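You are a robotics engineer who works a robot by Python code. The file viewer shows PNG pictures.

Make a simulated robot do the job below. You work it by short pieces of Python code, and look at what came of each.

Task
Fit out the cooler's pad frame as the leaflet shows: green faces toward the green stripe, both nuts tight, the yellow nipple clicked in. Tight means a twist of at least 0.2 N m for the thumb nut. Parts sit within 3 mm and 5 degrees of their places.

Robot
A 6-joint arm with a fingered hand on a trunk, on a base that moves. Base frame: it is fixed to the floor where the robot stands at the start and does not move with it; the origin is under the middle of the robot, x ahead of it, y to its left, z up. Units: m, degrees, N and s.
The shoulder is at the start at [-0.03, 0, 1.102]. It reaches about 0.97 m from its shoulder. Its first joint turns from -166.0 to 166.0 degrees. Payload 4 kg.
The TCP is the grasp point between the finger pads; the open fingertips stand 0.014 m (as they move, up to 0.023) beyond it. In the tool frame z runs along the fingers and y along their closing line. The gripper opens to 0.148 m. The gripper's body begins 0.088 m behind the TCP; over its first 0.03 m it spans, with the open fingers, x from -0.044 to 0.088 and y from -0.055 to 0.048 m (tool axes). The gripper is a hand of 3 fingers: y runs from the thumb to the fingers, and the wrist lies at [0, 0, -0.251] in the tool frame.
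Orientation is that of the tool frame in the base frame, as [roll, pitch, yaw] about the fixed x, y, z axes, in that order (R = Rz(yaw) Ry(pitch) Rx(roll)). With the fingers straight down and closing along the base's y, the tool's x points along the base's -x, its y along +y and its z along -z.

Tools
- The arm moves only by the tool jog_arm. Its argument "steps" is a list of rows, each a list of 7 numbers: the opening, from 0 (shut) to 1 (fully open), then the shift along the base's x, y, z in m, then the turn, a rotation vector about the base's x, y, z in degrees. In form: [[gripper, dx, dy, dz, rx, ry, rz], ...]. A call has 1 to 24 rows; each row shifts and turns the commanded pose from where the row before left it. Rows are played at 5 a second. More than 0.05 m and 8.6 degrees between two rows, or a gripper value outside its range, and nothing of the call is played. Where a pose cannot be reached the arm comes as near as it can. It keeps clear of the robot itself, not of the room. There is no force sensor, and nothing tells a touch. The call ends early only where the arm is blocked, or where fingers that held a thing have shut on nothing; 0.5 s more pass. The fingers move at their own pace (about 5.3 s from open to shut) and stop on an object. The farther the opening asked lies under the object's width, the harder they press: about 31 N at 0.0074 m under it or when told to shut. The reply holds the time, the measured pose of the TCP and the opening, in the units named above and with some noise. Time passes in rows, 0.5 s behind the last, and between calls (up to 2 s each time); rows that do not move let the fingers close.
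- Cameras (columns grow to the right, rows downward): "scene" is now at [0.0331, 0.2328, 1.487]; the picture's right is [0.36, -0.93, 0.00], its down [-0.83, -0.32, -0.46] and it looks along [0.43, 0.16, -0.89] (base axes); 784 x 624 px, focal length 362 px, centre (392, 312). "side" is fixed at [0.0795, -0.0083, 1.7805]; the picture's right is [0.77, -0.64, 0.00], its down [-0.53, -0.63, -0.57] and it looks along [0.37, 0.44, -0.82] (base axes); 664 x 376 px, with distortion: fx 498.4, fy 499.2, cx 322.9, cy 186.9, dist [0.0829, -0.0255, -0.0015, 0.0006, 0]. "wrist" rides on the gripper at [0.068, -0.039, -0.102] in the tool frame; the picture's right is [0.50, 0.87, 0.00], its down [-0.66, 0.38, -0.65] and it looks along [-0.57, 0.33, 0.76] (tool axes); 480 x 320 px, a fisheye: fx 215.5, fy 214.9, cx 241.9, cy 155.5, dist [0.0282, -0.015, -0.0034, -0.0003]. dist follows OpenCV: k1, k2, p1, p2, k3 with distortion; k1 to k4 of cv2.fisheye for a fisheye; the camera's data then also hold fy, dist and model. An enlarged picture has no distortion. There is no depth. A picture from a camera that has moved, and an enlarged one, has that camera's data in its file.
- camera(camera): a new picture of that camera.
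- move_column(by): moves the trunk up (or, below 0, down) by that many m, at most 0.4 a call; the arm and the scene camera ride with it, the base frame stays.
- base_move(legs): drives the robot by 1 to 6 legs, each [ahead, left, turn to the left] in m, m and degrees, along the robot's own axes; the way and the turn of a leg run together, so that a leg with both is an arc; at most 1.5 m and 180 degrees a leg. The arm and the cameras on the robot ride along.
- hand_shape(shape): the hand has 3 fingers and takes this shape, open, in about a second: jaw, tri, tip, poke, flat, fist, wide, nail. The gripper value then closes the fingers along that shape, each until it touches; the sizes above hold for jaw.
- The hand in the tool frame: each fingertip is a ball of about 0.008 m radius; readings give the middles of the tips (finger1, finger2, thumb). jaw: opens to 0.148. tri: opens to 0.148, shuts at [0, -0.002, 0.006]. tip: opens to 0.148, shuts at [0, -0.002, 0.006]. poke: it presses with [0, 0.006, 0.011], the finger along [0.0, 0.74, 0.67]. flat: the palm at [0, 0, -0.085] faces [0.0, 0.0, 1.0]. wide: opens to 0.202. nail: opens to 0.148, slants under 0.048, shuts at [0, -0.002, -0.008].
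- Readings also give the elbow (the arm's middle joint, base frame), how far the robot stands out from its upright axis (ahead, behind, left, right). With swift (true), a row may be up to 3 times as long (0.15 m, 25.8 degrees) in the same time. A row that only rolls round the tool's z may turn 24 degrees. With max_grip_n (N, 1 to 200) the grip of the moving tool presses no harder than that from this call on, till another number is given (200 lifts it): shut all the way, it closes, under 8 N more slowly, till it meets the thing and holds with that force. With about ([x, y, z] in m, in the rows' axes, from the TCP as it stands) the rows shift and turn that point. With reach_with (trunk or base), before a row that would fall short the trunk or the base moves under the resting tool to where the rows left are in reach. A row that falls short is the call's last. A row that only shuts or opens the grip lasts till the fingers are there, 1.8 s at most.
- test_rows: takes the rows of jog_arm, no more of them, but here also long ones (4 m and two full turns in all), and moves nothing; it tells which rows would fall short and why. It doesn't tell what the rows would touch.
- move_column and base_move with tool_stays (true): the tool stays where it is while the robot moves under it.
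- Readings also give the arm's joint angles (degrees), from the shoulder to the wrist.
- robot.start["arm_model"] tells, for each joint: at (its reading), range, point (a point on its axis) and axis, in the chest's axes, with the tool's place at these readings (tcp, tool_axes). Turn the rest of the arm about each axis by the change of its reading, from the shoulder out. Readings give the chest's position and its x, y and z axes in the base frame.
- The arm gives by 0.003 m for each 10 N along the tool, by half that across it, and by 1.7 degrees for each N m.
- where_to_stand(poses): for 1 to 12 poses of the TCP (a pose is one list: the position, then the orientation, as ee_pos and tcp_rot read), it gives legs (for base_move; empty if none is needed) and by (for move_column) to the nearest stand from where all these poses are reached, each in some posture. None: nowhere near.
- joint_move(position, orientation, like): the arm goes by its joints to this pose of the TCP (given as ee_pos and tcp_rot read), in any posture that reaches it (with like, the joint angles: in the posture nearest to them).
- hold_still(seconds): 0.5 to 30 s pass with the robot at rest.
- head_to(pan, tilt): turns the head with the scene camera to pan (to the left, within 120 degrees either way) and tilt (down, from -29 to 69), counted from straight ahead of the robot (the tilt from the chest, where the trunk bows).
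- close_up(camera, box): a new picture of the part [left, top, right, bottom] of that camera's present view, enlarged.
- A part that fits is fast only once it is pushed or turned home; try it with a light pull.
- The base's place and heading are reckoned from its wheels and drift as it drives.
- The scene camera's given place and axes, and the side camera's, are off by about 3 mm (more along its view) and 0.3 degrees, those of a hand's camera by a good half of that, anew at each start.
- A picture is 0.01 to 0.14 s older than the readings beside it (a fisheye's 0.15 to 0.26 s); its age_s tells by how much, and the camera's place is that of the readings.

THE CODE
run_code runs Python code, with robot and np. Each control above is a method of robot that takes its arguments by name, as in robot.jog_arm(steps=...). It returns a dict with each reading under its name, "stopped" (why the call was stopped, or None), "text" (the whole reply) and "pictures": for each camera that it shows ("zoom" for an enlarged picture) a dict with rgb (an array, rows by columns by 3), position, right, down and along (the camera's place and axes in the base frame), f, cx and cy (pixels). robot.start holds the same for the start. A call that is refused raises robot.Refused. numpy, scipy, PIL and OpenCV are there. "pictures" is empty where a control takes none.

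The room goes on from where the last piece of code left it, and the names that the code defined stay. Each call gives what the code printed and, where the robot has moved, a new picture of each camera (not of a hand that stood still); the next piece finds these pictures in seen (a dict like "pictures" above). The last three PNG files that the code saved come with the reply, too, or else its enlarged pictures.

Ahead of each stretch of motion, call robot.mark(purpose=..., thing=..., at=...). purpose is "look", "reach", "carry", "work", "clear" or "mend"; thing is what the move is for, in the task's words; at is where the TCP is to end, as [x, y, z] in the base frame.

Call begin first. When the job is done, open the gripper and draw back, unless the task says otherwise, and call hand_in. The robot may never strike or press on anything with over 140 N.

Request:
begin()

```text
The code runs in /workdir/runs/start0.
time: 0.0
ee_pos: [0.4064, 0.0007, 1.1631]
tcp_rot: [179.9, -0.1, 180.0]
grip_width: 0.1481
shape: jaw
fingertips: [[0.0709, 0.0414, 0.005], [-0.0707, 0.0416, 0.0058], [0.0005, -0.082, 0.0058]]
joint angles: [0.0, -0.3, 0.0, 96.7, 0.0, 74.9, -89.9]
elbow: [0.06, -0.0015, 1.4674]
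trunk travel left (down, up): [-0.253, 0.064]
robot x, y, heading: [0.0005, 0.0004, 0.2]
stands out: [0.489, 0.291, 0.364, 0.26]
chest position: [-0.0606, 0.0009, 1.1055]
chest axes: [[0.9884, 0.0, -0.1518], [0.0, 1.0, 0.0], [0.1518, 0.0, 0.9884]]
head pan, tilt: [20.9, 62.5]
at 0 s; pictures: scene, wrist, side
```

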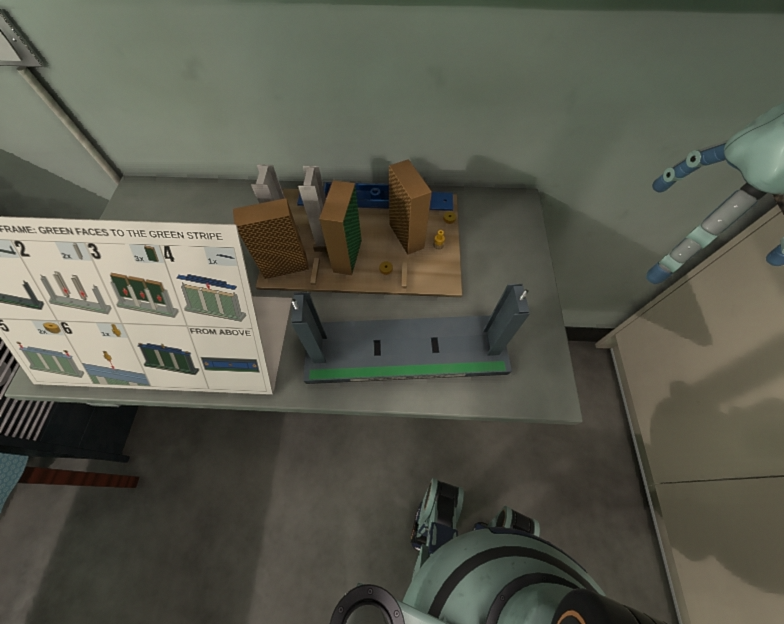

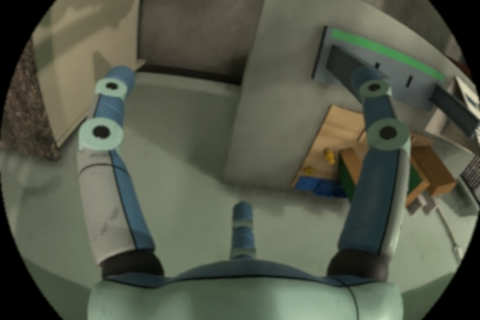

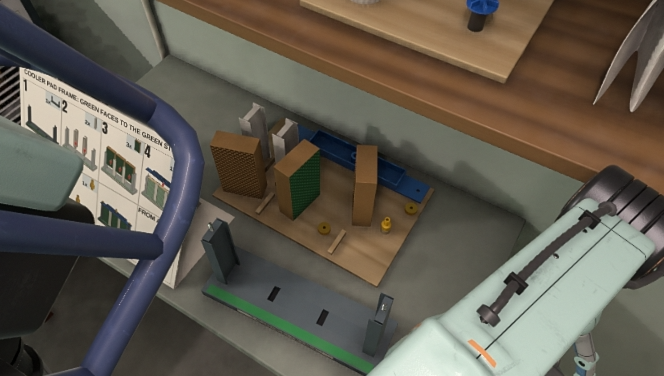

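```python
import numpy as np, cv2
from PIL import Image
print({k:(v if k!='pictures' else None) for k,v in robot.start.items() if k!='text'})
for k,p in robot.start['pictures'].items(): print(k,{a:b for a,b in p.items() if a!='rgb'})
def cu(cam,box,name):
    r=robot.close_up(camera=cam,box=box); p=r['pictures']['zoom']; Image.fromarray(p['rgb']).save(name); return p
p1=cu('scene',[0,205,290,405],'a.png')
p2=cu('scene',[220,145,480,305],'b.png')
p3=cu('scene',[275,260,545,400],'c.png')
print({a:b for a,b in p1.items() if a!='rgb'},p1['rgb'].shape)
```

```text
{'stopped': None, 'time': 0.0, 'ee_pos': [0.4064, 0.0007, 1.1631], 'tcp_rot': [179.9, -0.1, 180.0], 'grip_width': 0.1481, 'shape': 'jaw', 'fingertips': [[0.0709, 0.0414, 0.005], [-0.0707, 0.0416, 0.0058], [0.0005, -0.082, 0.0058]], 'joint angles': [0.0, -0.3, 0.0, 96.7, 0.0, 74.9, -89.9], 'elbow': [0.06, -0.0015, 1.4674], 'trunk travel left (down, up)': [-0.253, 0.064], 'robot x, y, heading': [0.0005, 0.0004, 0.2], 'stands out': [0.489, 0.291, 0.364, 0.26], 'chest position': [-0.0606, 0.0009, 1.1055], 'chest axes': [[0.9884, 0.0, -0.1518], [0.0, 1.0, 0.0], [0.1518, 0.0, 0.9884]], 'head pan, tilt': [20.9, 62.5], 'pictures': None, 'arm_model': {'at': [-0.05, -0.29, 0.0, 96.65, -0.01, 74.89, -89.94], 'range': [[-164.0, 164.0], [-84.0, 118.0], [0.0, 0.0], [2.0, 147.0], [-164.0, 164.0], [-115.0, 115.0], [-172.0, 172.0]], 'point': [[0.03, 0.0, -0.1675], [0.03, 0.0, 0.0], [0.0294, 0.0, 0.1123], [0.0661, 0.0, 0.3746], [0.1803, 0.0001, 0.4001], [0.4138, 0.0003, 0.3741], [0.4245, 0.0003, 0.3049]], 'axis': [[0.0, 0.0, -1.0], [-0.0008, 1.0, 0.0], [0.0, 0.0, 0.0], [-0.0008, 1.0, 0.0], [0.9938, 0.0008, -0.1109], [-0.0009, 1.0, -0.0002], [0.1521, -0.0001, -0.9884]], 'slides': [False, False, False, False, False, False, False], 'tcp':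 [0.452, 0.0003, 0.1263], 'tool_axes': [[-0.9884, 0.0001, -0.1521], [0.0001, 1.0, -0.0001], [0.1521, -0.0001, -0.9884]]}}
scene {'position': array([0.0331, 0.2328, 1.487 ]), 'right': array([ 0.357 , -0.9341,  0.    ]), 'down': array([-0.8289, -0.3168, -0.461 ]), 'along': array([ 0.4307,  0.1646, -0.8874]), 'f': 361.6, 'cx': 392.0, 'cy': 312.0, 'age_s': 0.037}
wrist {'position': array([ 0.3385, -0.0401,  1.2631]), 'right': array([-0.4999,  0.8661, -0.001 ]), 'down': array([0.6549, 0.3787, 0.654 ]), 'along': array([ 0.5667,  0.3264, -0.7565]), 'f': 215.5, 'cx': 241.9, 'cy': 155.5, 'fy': 214.9, 'dist': array([ 0.0282, -0.015 , -0.0034, -0.0003]), 'model': 'fisheye', 'age_s': 0.236}
side {'position': array([ 0.0795, -0.0083,  1.7805]), 'right': array([ 0.7657, -0.6432,  0.    ]), 'down': array([-0.5278, -0.6283, -0.5715]), 'along': array([ 0.3676,  0.4376, -0.8206]), 'f': 498.4, 'cx': 322.9, 'cy': 186.9, 'fy': 499.2, 'dist': array([ 0.0829, -0.0255, -0.0015,  0.0006,  0.    ]), 'model': 'radial', 'age_s': 0.02}
{'position': array([0.0331, 0.2328, 1.487 ]), 'right': array([ 0.357 , -0.9341,  0.    ]), 'down': array([-0.8289, -0.3168, -0.461 ]), 'along': array([ 0.4307,  0.1646, -0.8874]), 'f': 977.6, 'cx': 1059.8, 'cy': 330.9, 'age_s': 0.037} (624, 784, 3)
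at 0 s; pictures: a.png, b.png, c.png
```

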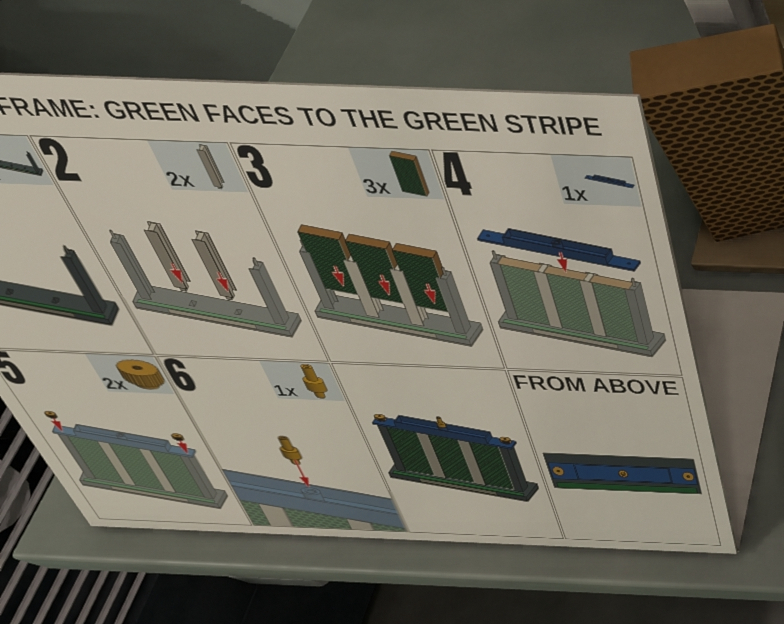

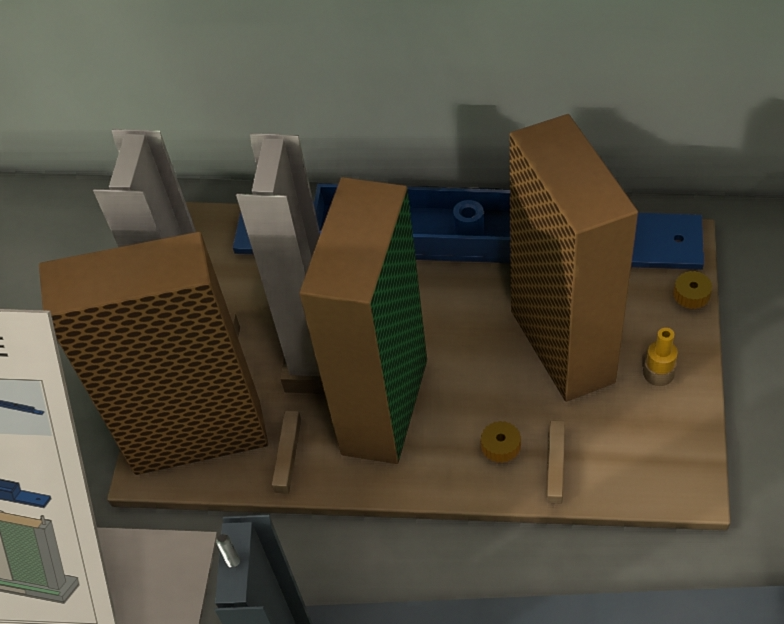

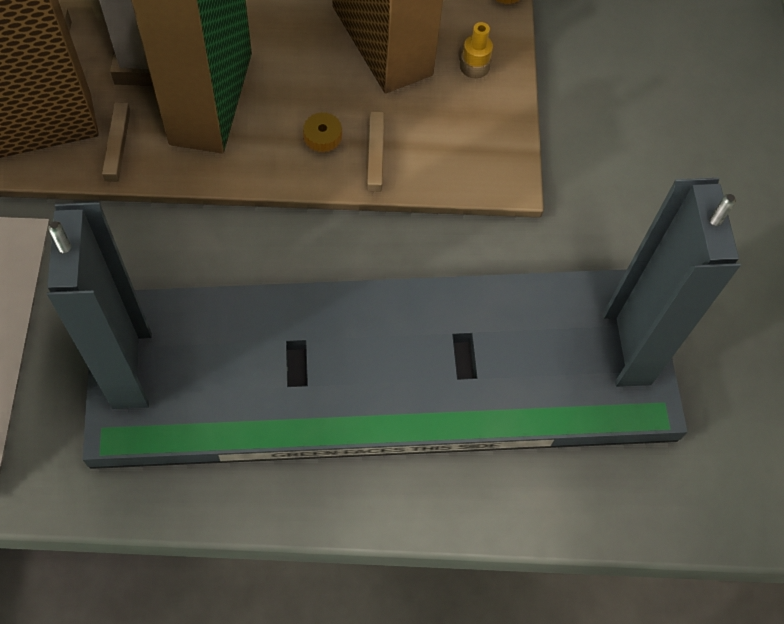

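```python
p1=cu('scene',[20,245,140,340],'a.png')
p2=cu('scene',[100,245,260,340],'b.png')
p3=cu('scene',[0,320,150,400],'c.png')
```

```text
at 0 s; pictures: a.png, b.png, c.png
```

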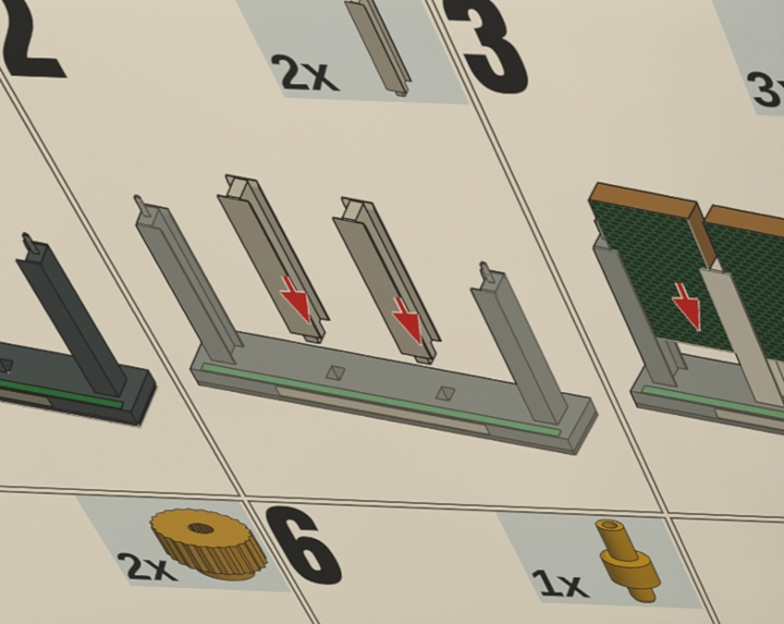

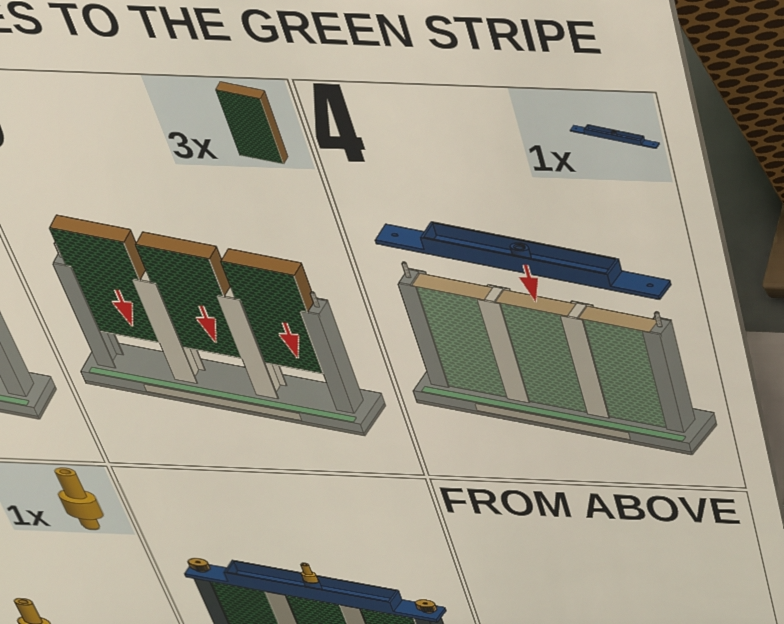

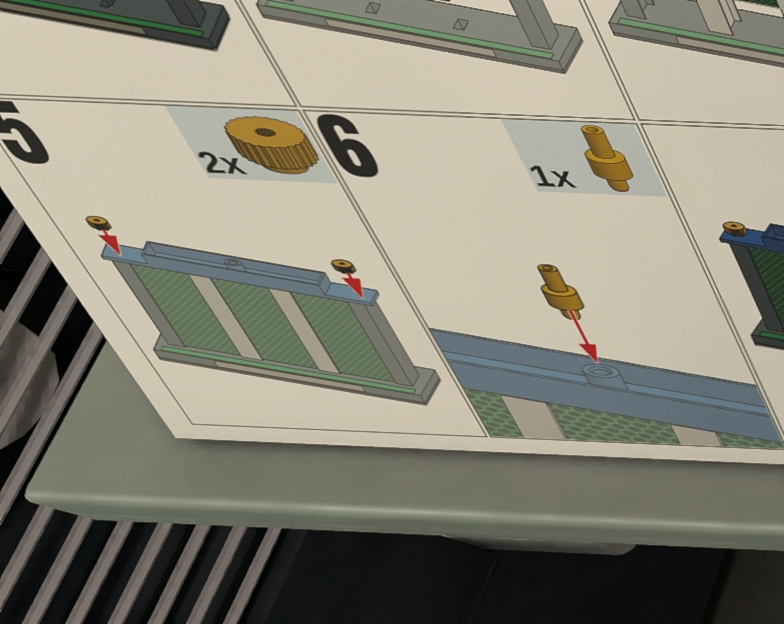

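```python
p1=cu('scene',[130,320,270,400],'a.png')
p2=cu('side',[200,90,345,230],'b.png')
p3=cu('side',[290,115,445,265],'c.png')
```

```text
at 0 s; pictures: a.png, b.png, c.png
```

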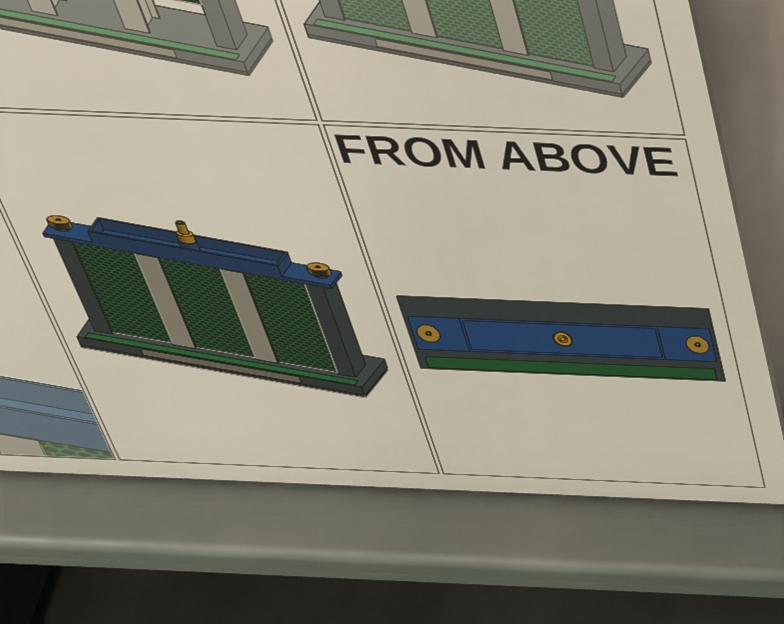

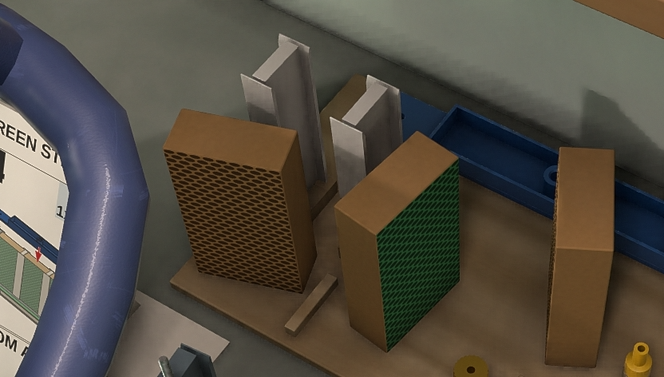

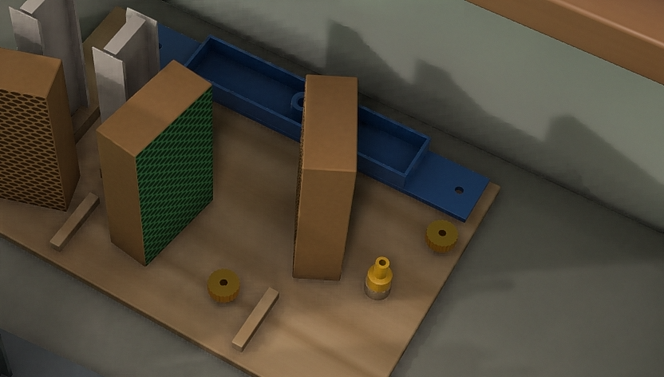

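```python
from scipy.spatial.transform import Rotation as Rot
from scipy.optimize import least_squares
def camR(p): return np.array([p['right'],p['down'],p['along']],float).T
def ray(p,u,v):
    f=p['f']; fy=p.get('fy',f)
    m=p.get('model')
    if m is None or p.get('dist') is None:
        d=np.array([(u-p['cx'])/f,(v-p['cy'])/fy,1.])
    else:
        K=np.array([[f,0,p['cx']],[0,fy,p['cy']],[0,0,1.]])
        pt=np.array([[[u,v]]],float)
        if m=='fisheye': q=cv2.fisheye.undistortPoints(pt,K,np.array(p['dist'],float))
        else: q=cv2.undistortPoints(pt,K,np.array(p['dist'],float))
        d=np.array([q[0,0,0],q[0,0,1],1.])
    d=camR(p)@d
    return np.array(p['position'],float),d/np.linalg.norm(d)
def proj(p,X):
    X=np.atleast_2d(np.array(X,float)); c=(X-np.array(p['position']))@camR(p)
    f=p['f']; fy=p.get('fy',f); m=p.get('model')
    if m is None or p.get('dist') is None:
        return np.c_[c[:,0]/c[:,2]*f+p['cx'],c[:,1]/c[:,2]*fy+p['cy']]
    K=np.array([[f,0,p['cx']],[0,fy,p['cy']],[0,0,1.]])
    if m=='fisheye': return cv2.fisheye.projectPoints(c[None],np.zeros(3),np.zeros(3),K,np.array(p['dist'],float))[0][0]
    return cv2.projectPoints(c,np.zeros(3),np.zeros(3),K,np.array(p['dist'],float))[0][:,0]
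def tri(*obs):
    A=np.zeros((3,3));b=np.zeros(3);rs=[]
    for p,u,v in obs:
        o,d=ray(p,u,v);M=np.eye(3)-np.outer(d,d);A+=M;b+=M@o;rs.append((o,d))
    X=np.linalg.solve(A,b)
    return X,max(np.linalg.norm(np.cross(X-o,d)) for o,d in rs)
def onz(p,u,v,z):
    o,d=ray(p,u,v);return o+d*(z-o[2])/d[2]
np.set_printoptions(precision=4,suppress=True,linewidth=160)
S0=robot.start['pictures']
fA=cu('scene',[280,285,411,389],'a.png')
fB=cu('scene',[410,275,541,379],'b.png')
fC=cu('side',[185,205,410,376],'c.png')
```

```text
at 0 s; pictures: a.png, b.png, c.png
```

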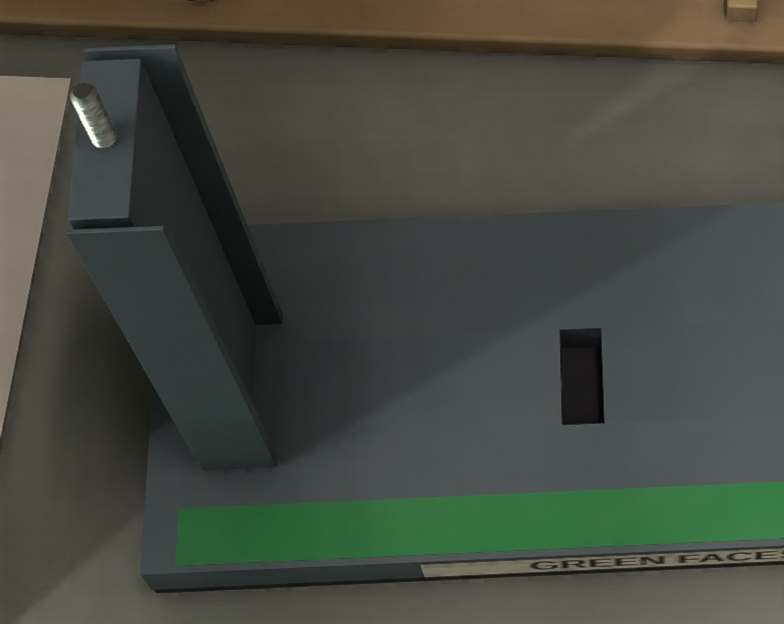

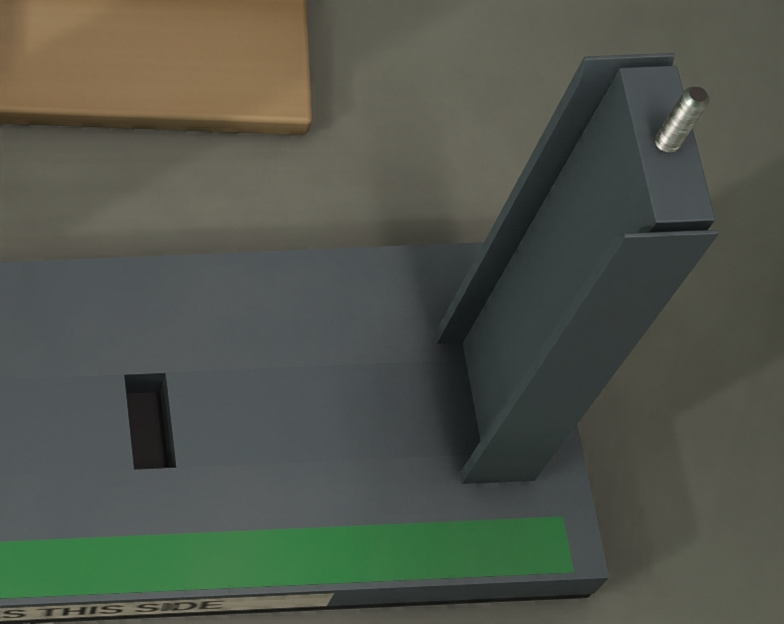

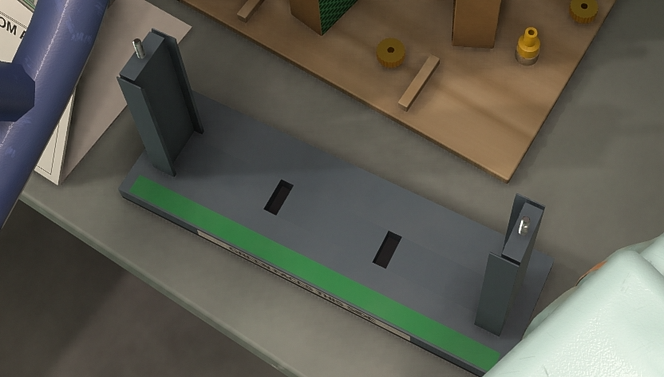

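```python
gA=cu('side',[190,210,301,273],'a.png')
gB=cu('side',[240,275,351,338],'b.png')
gC=cu('side',[320,290,431,362],'c.png')
for n in 'abc':
    im=Image.open(n+'.png'); im.resize((im.width*2,im.height*2),Image.LANCZOS).save(n+'.png')
```

```text
at 0 s; pictures: a.png, b.png, c.png
```

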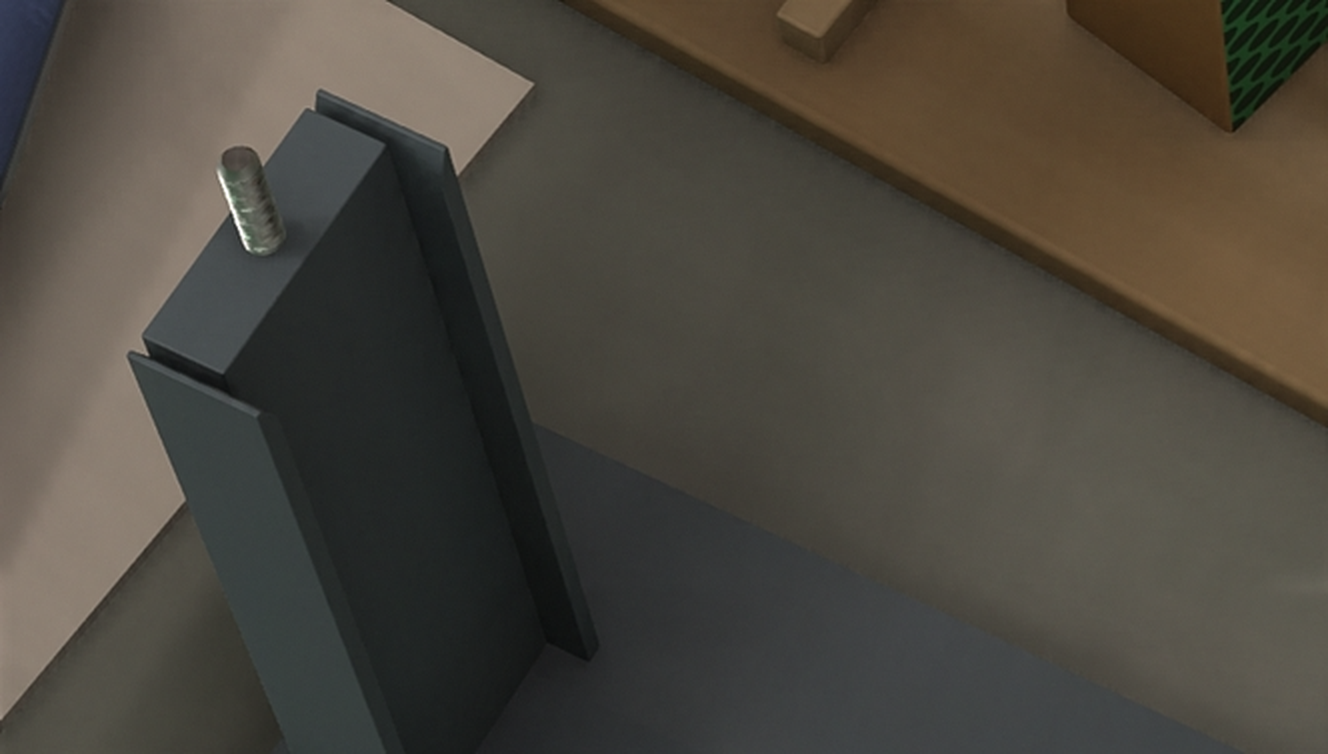

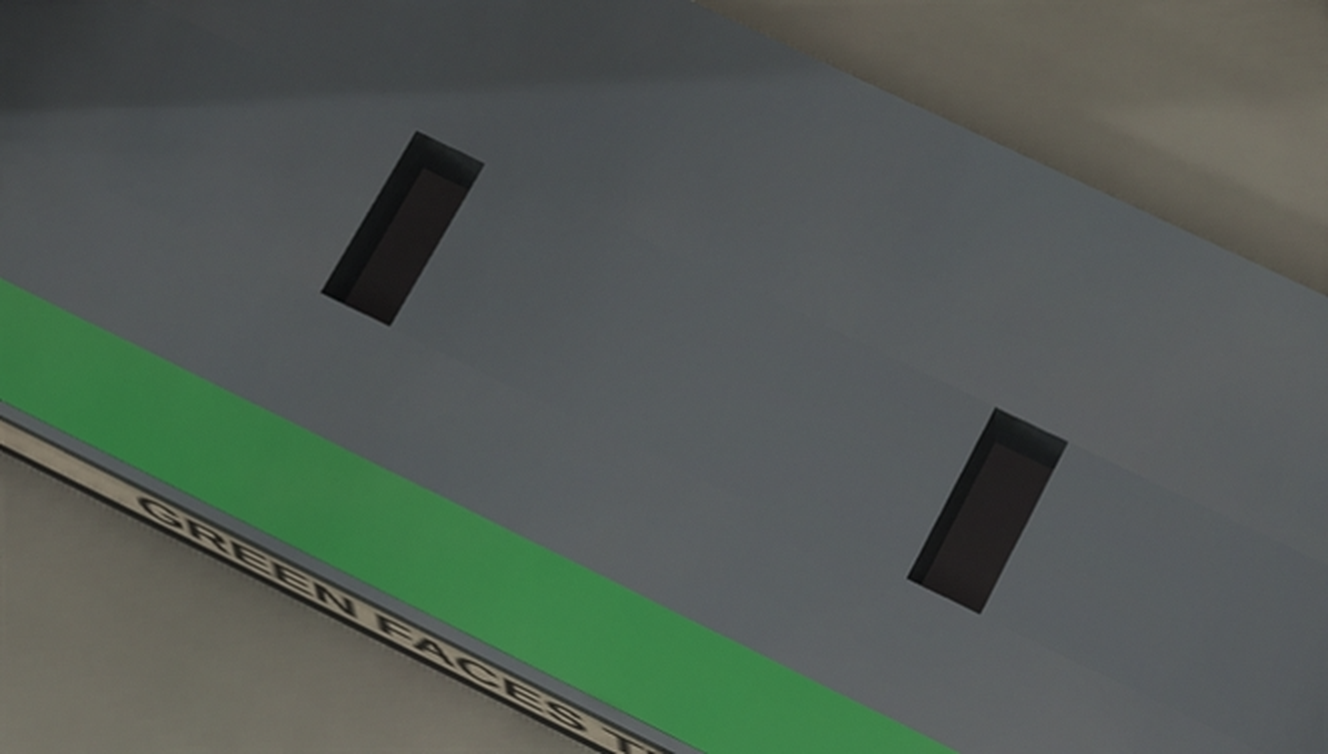

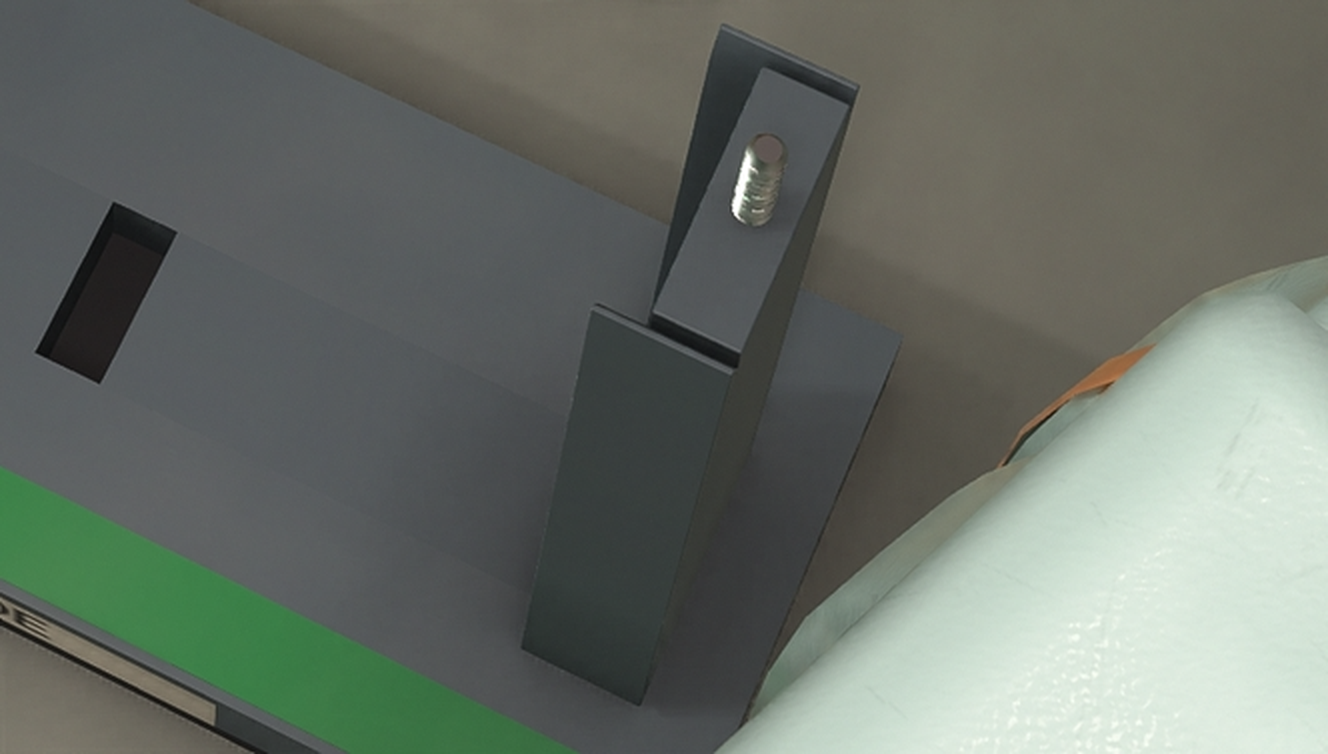

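```python
OBS={
's1_bl':[(fA,559.5,329.5),(gB,416/2,131/2)],
's1_br':[(fA,601.5,328),(gB,485/2,163/2)],
's1_fl':[(fA,562,424.5),(gB,320/2,292/2)],
's1_fr':[(fA,604.5,423),(gB,390/2,326/2)],
's2_bl':[(fB,124.5,375),(gB,996/2,407/2)],
's2_br':[(fB,166,373),(gB,1068/2,441/2)],
's2_fl':[(fB,134,469),(gB,907/2,578/2)],
's2_fr':[(fB,176,467),(gB,980/2,614/2)],
'studL':[(fA,83.5,91),(gA,239/2,160/2)],
'studR':[(fB,698,95),(gC,768/2,149/2)],
'pL_bl':[(fA,83,61),(gA,308/2,109/2)],
'pL_br':[(fA,139.5,59),(gA,386/2,146/2)],
'pL_fl':[(fA,70,221),(gA,143/2,336/2)],
'pL_fr':[(fA,129,219),(gA,223/2,374/2)],
'pR_bl':[(fB,620,69),(gC,763/2,67/2)],
'pR_br':[(fB,677,66),(gC,848/2,105/2)],
'pR_fl':[(fB,654,223),(gC,654/2,313/2)],
'pR_fr':[(fB,713,221),(gC,741/2,353/2)],
'fR_f_in':[(fB,624,236),(gC,594/2,307/2)],
'fR_f_out':[(fB,717,233),(gC,734/2,372/2)],
'fR_b_in':[(fB,584,56),(gC,722/2,25/2)],
'fR_b_out':[(fB,673,53),(gC,859/2,87/2)],
'fR_f_in_bot':[(fB,463,483),(gC,522/2,648/2)],
'fR_f_out_bot':[(fB,535,480),(gC,640/2,705/2)],
'fL_f_in':[(fA,163,229),(gA,259/2,415/2)],
'fL_f_out':[(fA,68,233),(gA,128/2,354/2)],
'fL_b_in':[(fA,175,45),(gA,446/2,147/2)],
'fL_b_out':[(fA,85,48),(gA,319/2,90/2)],
'fL_b_in_bot':[(fA,282,323),(gA,589/2,661/2)],
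}
P={}
for k,o in OBS.items():
    P[k],e=tri(*o); print(k,P[k],round(e*1000,2))
hA=cu('scene',[225,155,356,259],'a.png')
hB=cu('scene',[340,155,471,259],'b.png')
hC=cu('scene',[340,205,471,309],'c.png')
```

```text
s1_bl [0.2648 0.3576 0.8719] 0.6
s1_br [0.2699 0.3458 0.8722] 0.48
s1_fl [0.2363 0.3452 0.8721] 0.52
s1_fr [0.2415 0.3335 0.8717] 0.47
s2_bl [0.3065 0.2605 0.8734] 0.46
s2_br [0.3114 0.2488 0.874 ] 0.45
s2_fl [0.2782 0.2483 0.8733] 0.51
s2_fr [0.2832 0.2366 0.8734] 0.57
studL [0.2112 0.4438 1.0557] 0.78
studR [0.3362 0.151  1.0606] 0.43
pL_bl [0.2277 0.4586 1.0335] 0.91
pL_br [0.233  0.446  1.0337] 0.97
pL_fl [0.189  0.4421 1.0323] 0.45
pL_fr [0.1944 0.4295 1.0324] 0.42
pR_bl [0.3526 0.1658 1.0381] 0.55
pR_br [0.3578 0.1532 1.039 ] 0.54
pR_fl [0.3149 0.1491 1.0364] 0.55
pR_fr [0.3201 0.1365 1.037 ] 0.4
fR_f_in [0.3085 0.1551 1.0372] 0.49
fR_f_out [0.3173 0.1351 1.0371] 0.34
fR_b_in [0.3527 0.1746 1.0384] 0.83
fR_b_out [0.3616 0.1545 1.038 ] 0.79
fR_f_in_bot [0.3081 0.1548 0.8756] 0.53
fR_f_out_bot [0.3169 0.1349 0.8755] 0.45
fL_f_in [0.1948 0.4208 1.0324] 0.55
fL_f_out [0.1858 0.4406 1.0331] 0.55
fL_b_in [0.2393 0.4396 1.0345] 0.8
fL_b_out [0.2302 0.4589 1.0357] 0.83
fL_b_in_bot [0.2368 0.4389 0.8701] 0.65
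at 0 s; pictures: a.png, b.png, c.png
```

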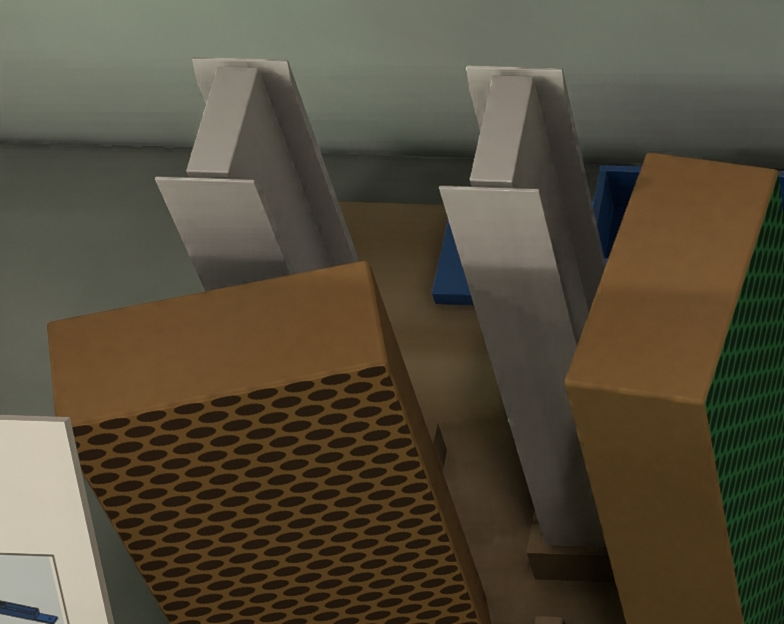

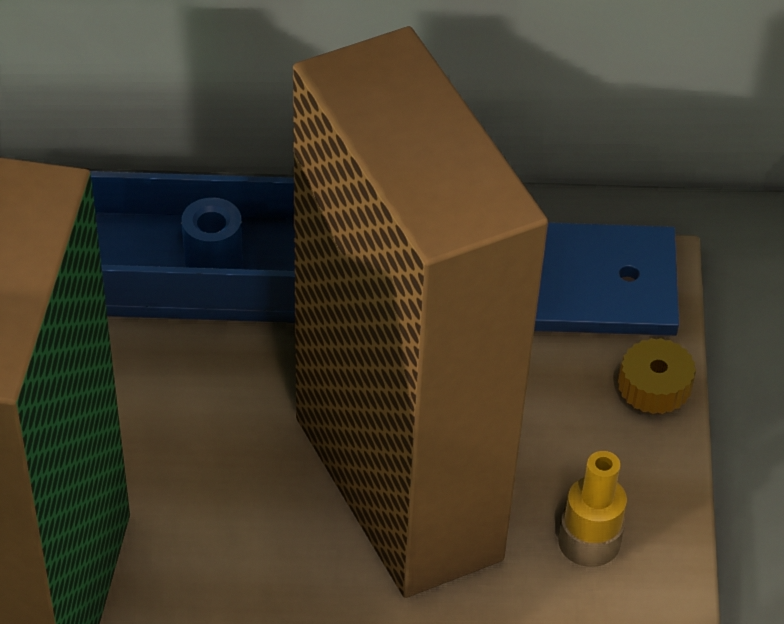

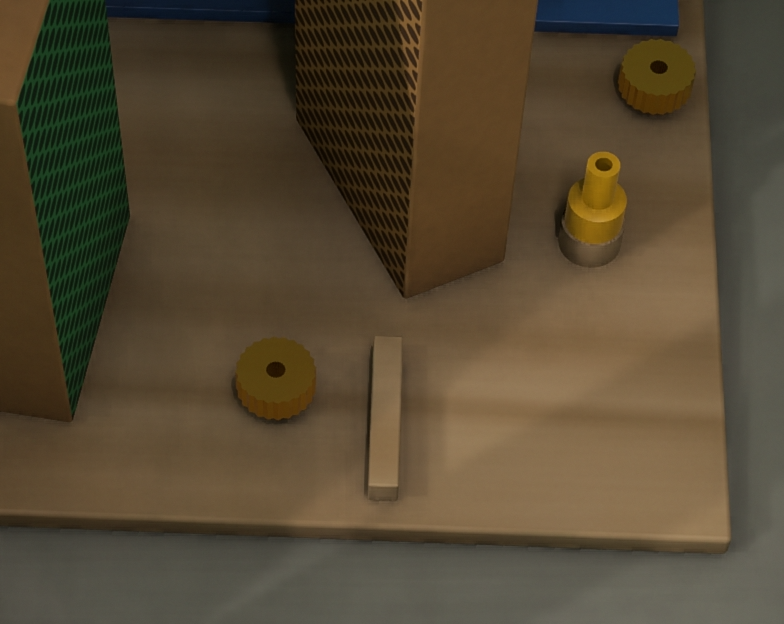

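```python
def cu2(cam,box,name,s=2):
    p=cu(cam,box,name); im=Image.open(name); im.resize((im.width*s,im.height*s),Image.LANCZOS).save(name); return p
iA=cu2('side',[205,98,325,168],'a.png')
iB=cu2('side',[270,125,390,195],'b.png')
iC=cu2('side',[315,172,440,244],'c.png')
```

```text
at 0 s; pictures: a.png, b.png, c.png
```

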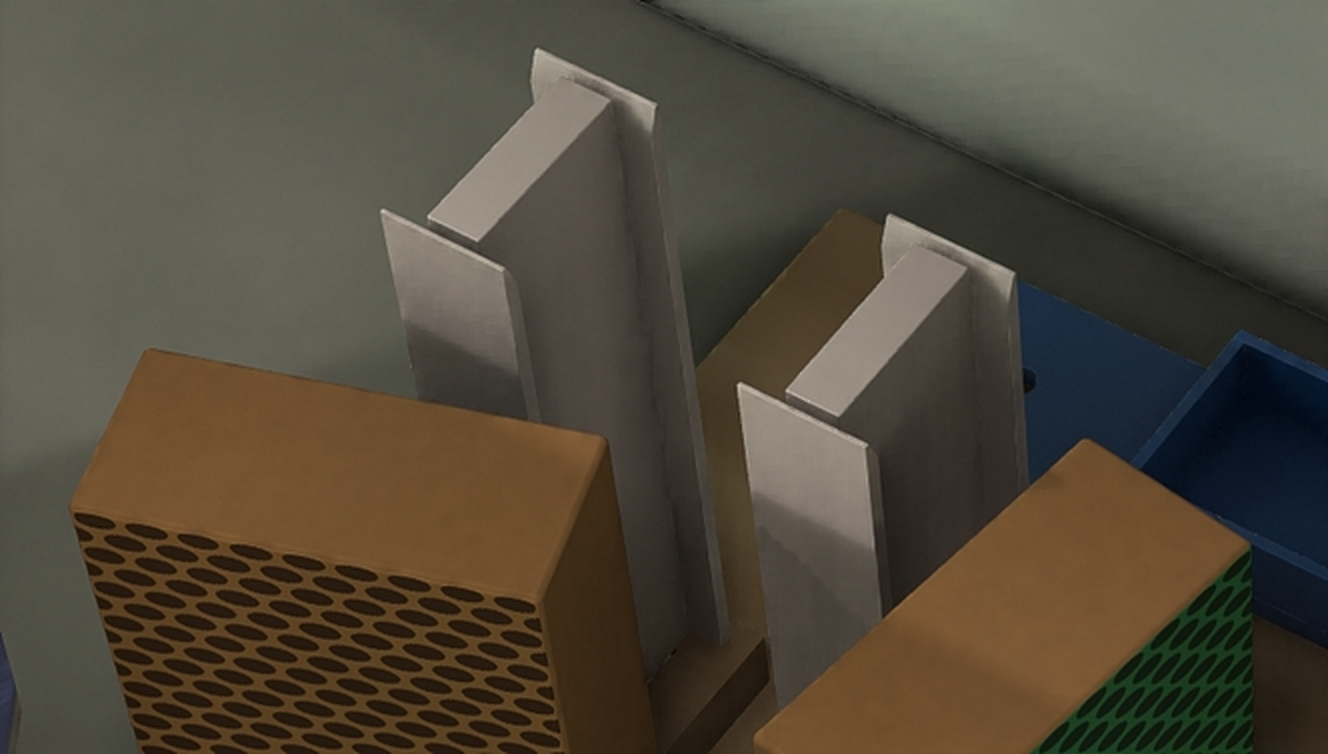

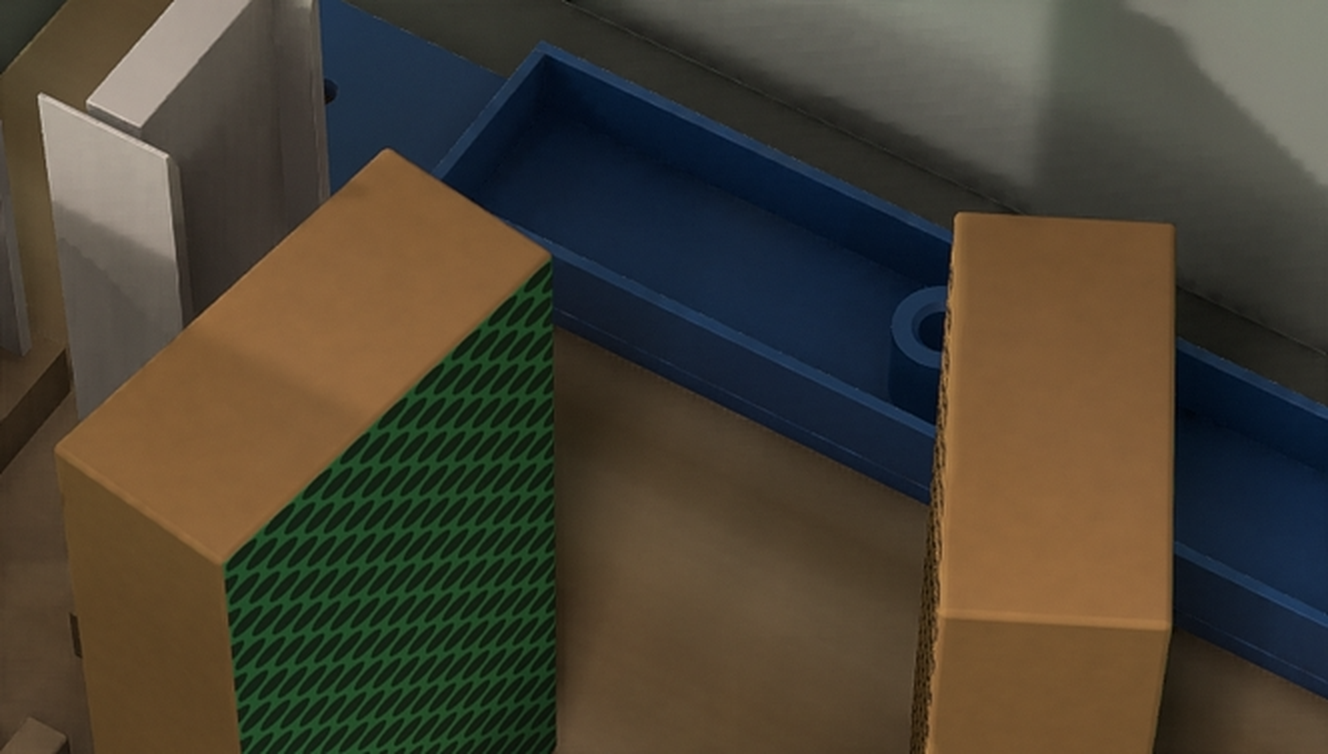

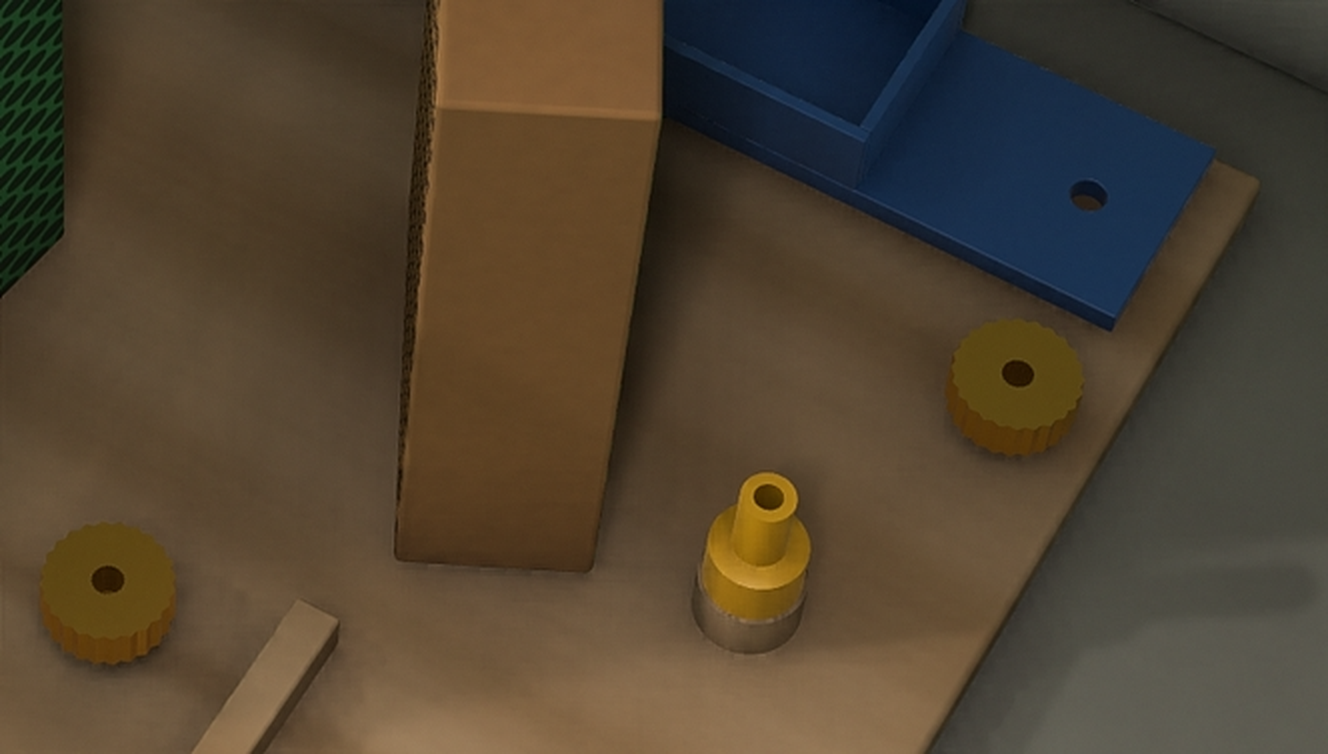

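```python
def h(p,u,v): return (p,u/2,v/2)
O2={
'd1_bl':[(hA,192,59),h(iA,537,47)],
'd1_br':[(hA,289,61),h(iA,658,104)],
'd1_fl':[(hA,155,178),h(iA,381,209)],
'd1_fr':[(hA,253,181),h(iA,504,268)],
'd1w_fl':[(hA,187,171),h(iA,428,217)],
'd1w_fr':[(hA,227,172),h(iA,479,241)],
'd1w_br':[(hA,257,68),h(iA,610,101)],
'd2_bl':[(hA,466,67),h(iA,889,213)],
'd2_br':[(hA,562,70),h(iA,1016,273)],
'd2_fl':[(hA,439,187),h(iA,738,383)],
'd2_fr':[(hA,539,190),h(iA,867,445)],
'd2w_fl':[(hA,471,180),h(iA,786,391)],
'd2w_fr':[(hA,512,182),h(iA,838,416)],
'd2w_br':[(hA,532,77),h(iA,967,267)],
'A_bl':[(hA,47,323),h(iA,147,348)],
'A_br':[(hA,369,261),h(iA,607,437)],
'A_fr':[(hA,386,362),h(iA,541,598)],
'B_bl':[(hA,647,153),h(iB,387,148)],
'B_br':[(hA,778,170),h(iB,552,254)],
'B_fl':[(hA,565,383),h(iB,54,449)],
'B_fr':[(hA,705,402),h(iB,222,564)],
'C_bl':[(hB,292,66),h(iB,955,211)],
'C_br':[(hB,411,26),h(iB,1175,224)],
'C_fl':[(hB,425,264),h(iB,941,613)],
'C_fr':[(hB,548,219),h(iB,1172,627)],
'C_fl_bot':[(hB,405,597),h(iC,395,560)],
'C_fr_bot':[(hB,504,560),h(iC,594,572)],
'B_br_bot':[(hC,130,215),h(iC,64,234)],
'B_fr_bot':[(hC,72,421),h(gA,1233,132)],
'nut1':[(hC,276,369.5),h(iC,108,579)],
'nut2':[(hB,659,366),h(iC,1018,373)],
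'nip':[(hB,603.5,463.5),h(iC,769,496)],
't_holeR':[(hB,629,273),h(iC,1089,194)],
't_br':[(hB,675,227),h(iC,1215,151)],
't_fr':[(hB,679,325),h(iC,1114,317)],
't_box_bl':[(hA,600,166),h(iB,542,41)],
'tray_br':[(hB,700,237),h(iC,1260,178)],
}
OBS.update(O2)
for k,o in O2.items():
    P[k],e=tri(*o); print(k,P[k],round(e*1000,2))
jA=cu('scene',[300,0,784,200],'a.png')
jB=cu('wrist',[140,0,480,260],'b.png')
jC=cu('side',[140,0,664,260],'c.png')
```

```text
d1_bl [0.4373 0.6403 1.0409] 1.42
d1_br [0.4455 0.6122 1.0423] 1.31
d1_fl [0.3905 0.6241 1.042 ] 1.46
d1_fr [0.3999 0.5981 1.0413] 1.51
d1w_fl [0.3961 0.617  1.042 ] 1.54
d1w_fr [0.4001 0.6065 1.0416] 1.6
d1w_br [0.4387 0.6184 1.0431] 1.62
d2_bl [0.4625 0.5632 1.0414] 1.4
d2_br [0.4713 0.5363 1.0414] 1.4
d2_fl [0.416  0.5475 1.0419] 1.43
d2_fr [0.4249 0.5206 1.0421] 1.33
d2w_fl [0.4213 0.5401 1.0423] 1.41
d2w_fr [0.4249 0.5292 1.0422] 1.23
d2w_br [0.465  0.5428 1.0421] 1.38
A_bl [0.3448 0.6385 1.0243] 1.54
A_br [0.3972 0.5646 1.0253] 1.2
A_fr [0.367  0.5434 1.023 ] 1.29
B_bl [0.4649 0.5085 1.025 ] 1.38
B_br [0.4717 0.4693 1.0257] 1.3
B_fl [0.3766 0.4923 1.0247] 1.23
B_fr [0.3837 0.4529 1.0255] 1.17
C_bl [0.5346 0.43   1.025 ] 1.05
C_br [0.5624 0.4015 1.0263] 1.21
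C_fl [0.4724 0.3651 1.0251] 1.13
C_fr [0.5005 0.3371 1.026 ] 1.39
C_fl_bot [0.4722 0.3647 0.8667] 1.18
C_fr_bot [0.5027 0.338  0.8632] 1.09
B_br_bot [0.4725 0.4699 0.8651] 1.26
B_fr_bot [0.3855 0.4547 0.8629] 0.98
nut1 [0.4201 0.3929 0.879 ] 0.93
nut2 [0.5928 0.3099 0.8811] 1.17
nip [0.5201 0.3118 0.9075] 1.04
t_holeR [0.6419 0.3351 0.8717] 1.26
t_br [0.6697 0.3252 0.8729] 1.36
t_fr [0.6229 0.3099 0.8723] 1.16
t_box_bl [0.5799 0.604  0.8885] 1.66
tray_br [0.6759 0.3162 0.8659] 0.74
at 0 s; pictures: a.png, b.png, c.png
```

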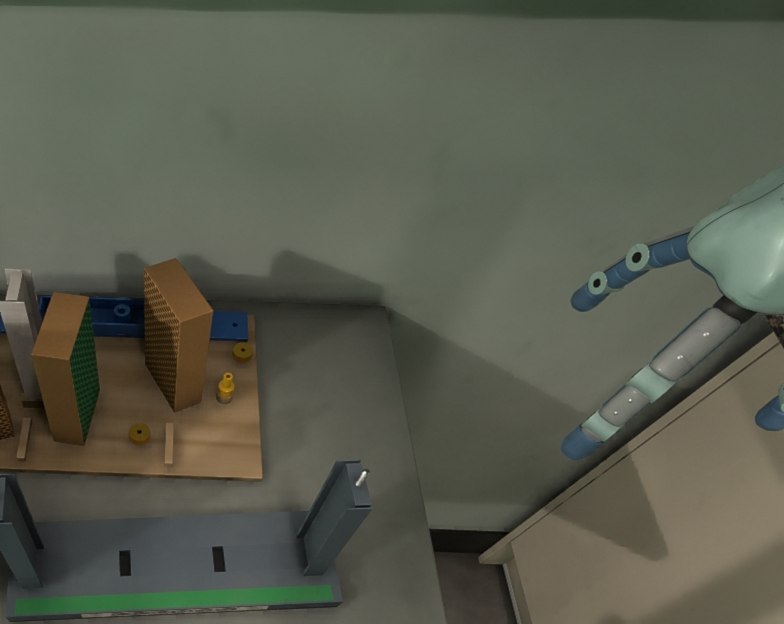

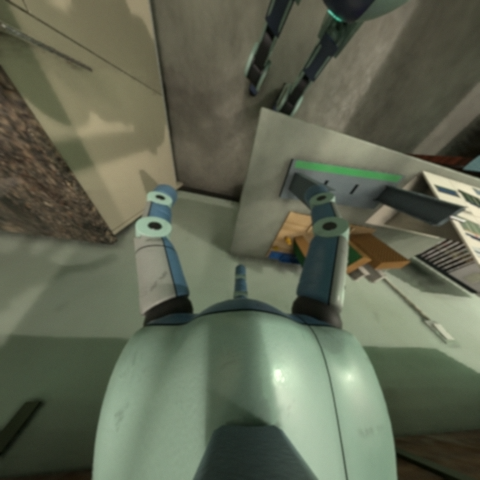

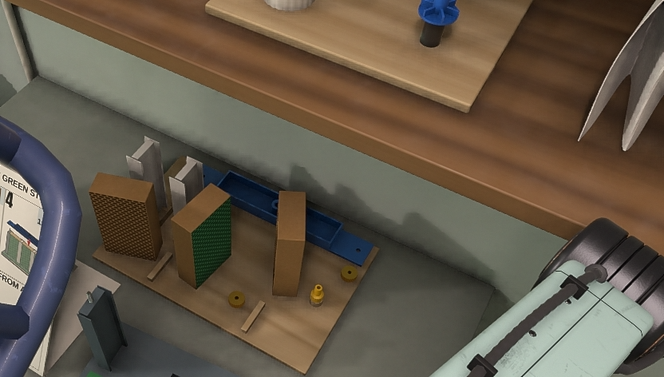

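```python
w1=onz(hA,0,142,0.858); w2=onz(hB,780,192,0.858); print(w1,w2)
wd=(w2-w1); wd/=np.linalg.norm(wd); wn=np.array([-wd[1],wd[0],0]); print(wd,wn,np.degrees(np.arctan2(wn[1],wn[0])),wn@w1)
# shelf front lower edge in side picture jC
for z in [1.3,1.35,1.4,1.45,1.5,1.55]:
    a=onz(jC,100,40,z);b=onz(jC,560,236,z);print(z,a,b,wn@w1-wn@a,wn@w1-wn@b)
for k in ['d1_bl','d2_br','C_br','t_br','nut2','nip','B_br','studL']: print(k,wn@w1-wn@P[k])
kA=cu('wrist',[340,200,480,320],'a.png')
kB=cu('wrist',[0,200,140,320],'b.png')
kC=cu('side',[100,0,300,110],'c.png')
```

```text
[0.5343 0.8579 0.858 ] [0.7197 0.2948 0.858 ]
[ 0.3128 -0.9498  0.    ] [0.9498 0.3128 0.    ] 18.225367913550187 0.7758324450257246
1.3 [0.3613 0.5707 1.3   ] [0.5285 0.0648 1.3   ] 0.2541571184651319 0.2535836042835198
1.35 [0.332  0.5104 1.35  ] [0.4818 0.0572 1.35  ] 0.30085424856865634 0.30034041328211314
1.4 [0.3027 0.4502 1.4   ] [0.435  0.0496 1.4   ] 0.34755137867218067 0.3470972222807064
1.45 [0.2733 0.3899 1.45  ] [0.3883 0.042  1.45  ] 0.39424850877570516 0.3938540312792997
1.5 [0.244  0.3297 1.5   ] [0.3416 0.0344 1.5   ] 0.4409456388792296 0.4406108402778931
1.55 [0.2147 0.2694 1.55  ] [0.2949 0.0268 1.55  ] 0.4876427689827541 0.4873676492764865
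d1_bl 0.16020651572595157
d2_br 0.16046129443138413
C_br 0.11606579826907348
t_br 0.03806116309244345
nut2 0.11585286990748633
nip 0.18434493073711622
B_br 0.18101540354594559
studL 0.43638696394120136
at 0 s; pictures: a.png, b.png, c.png
```

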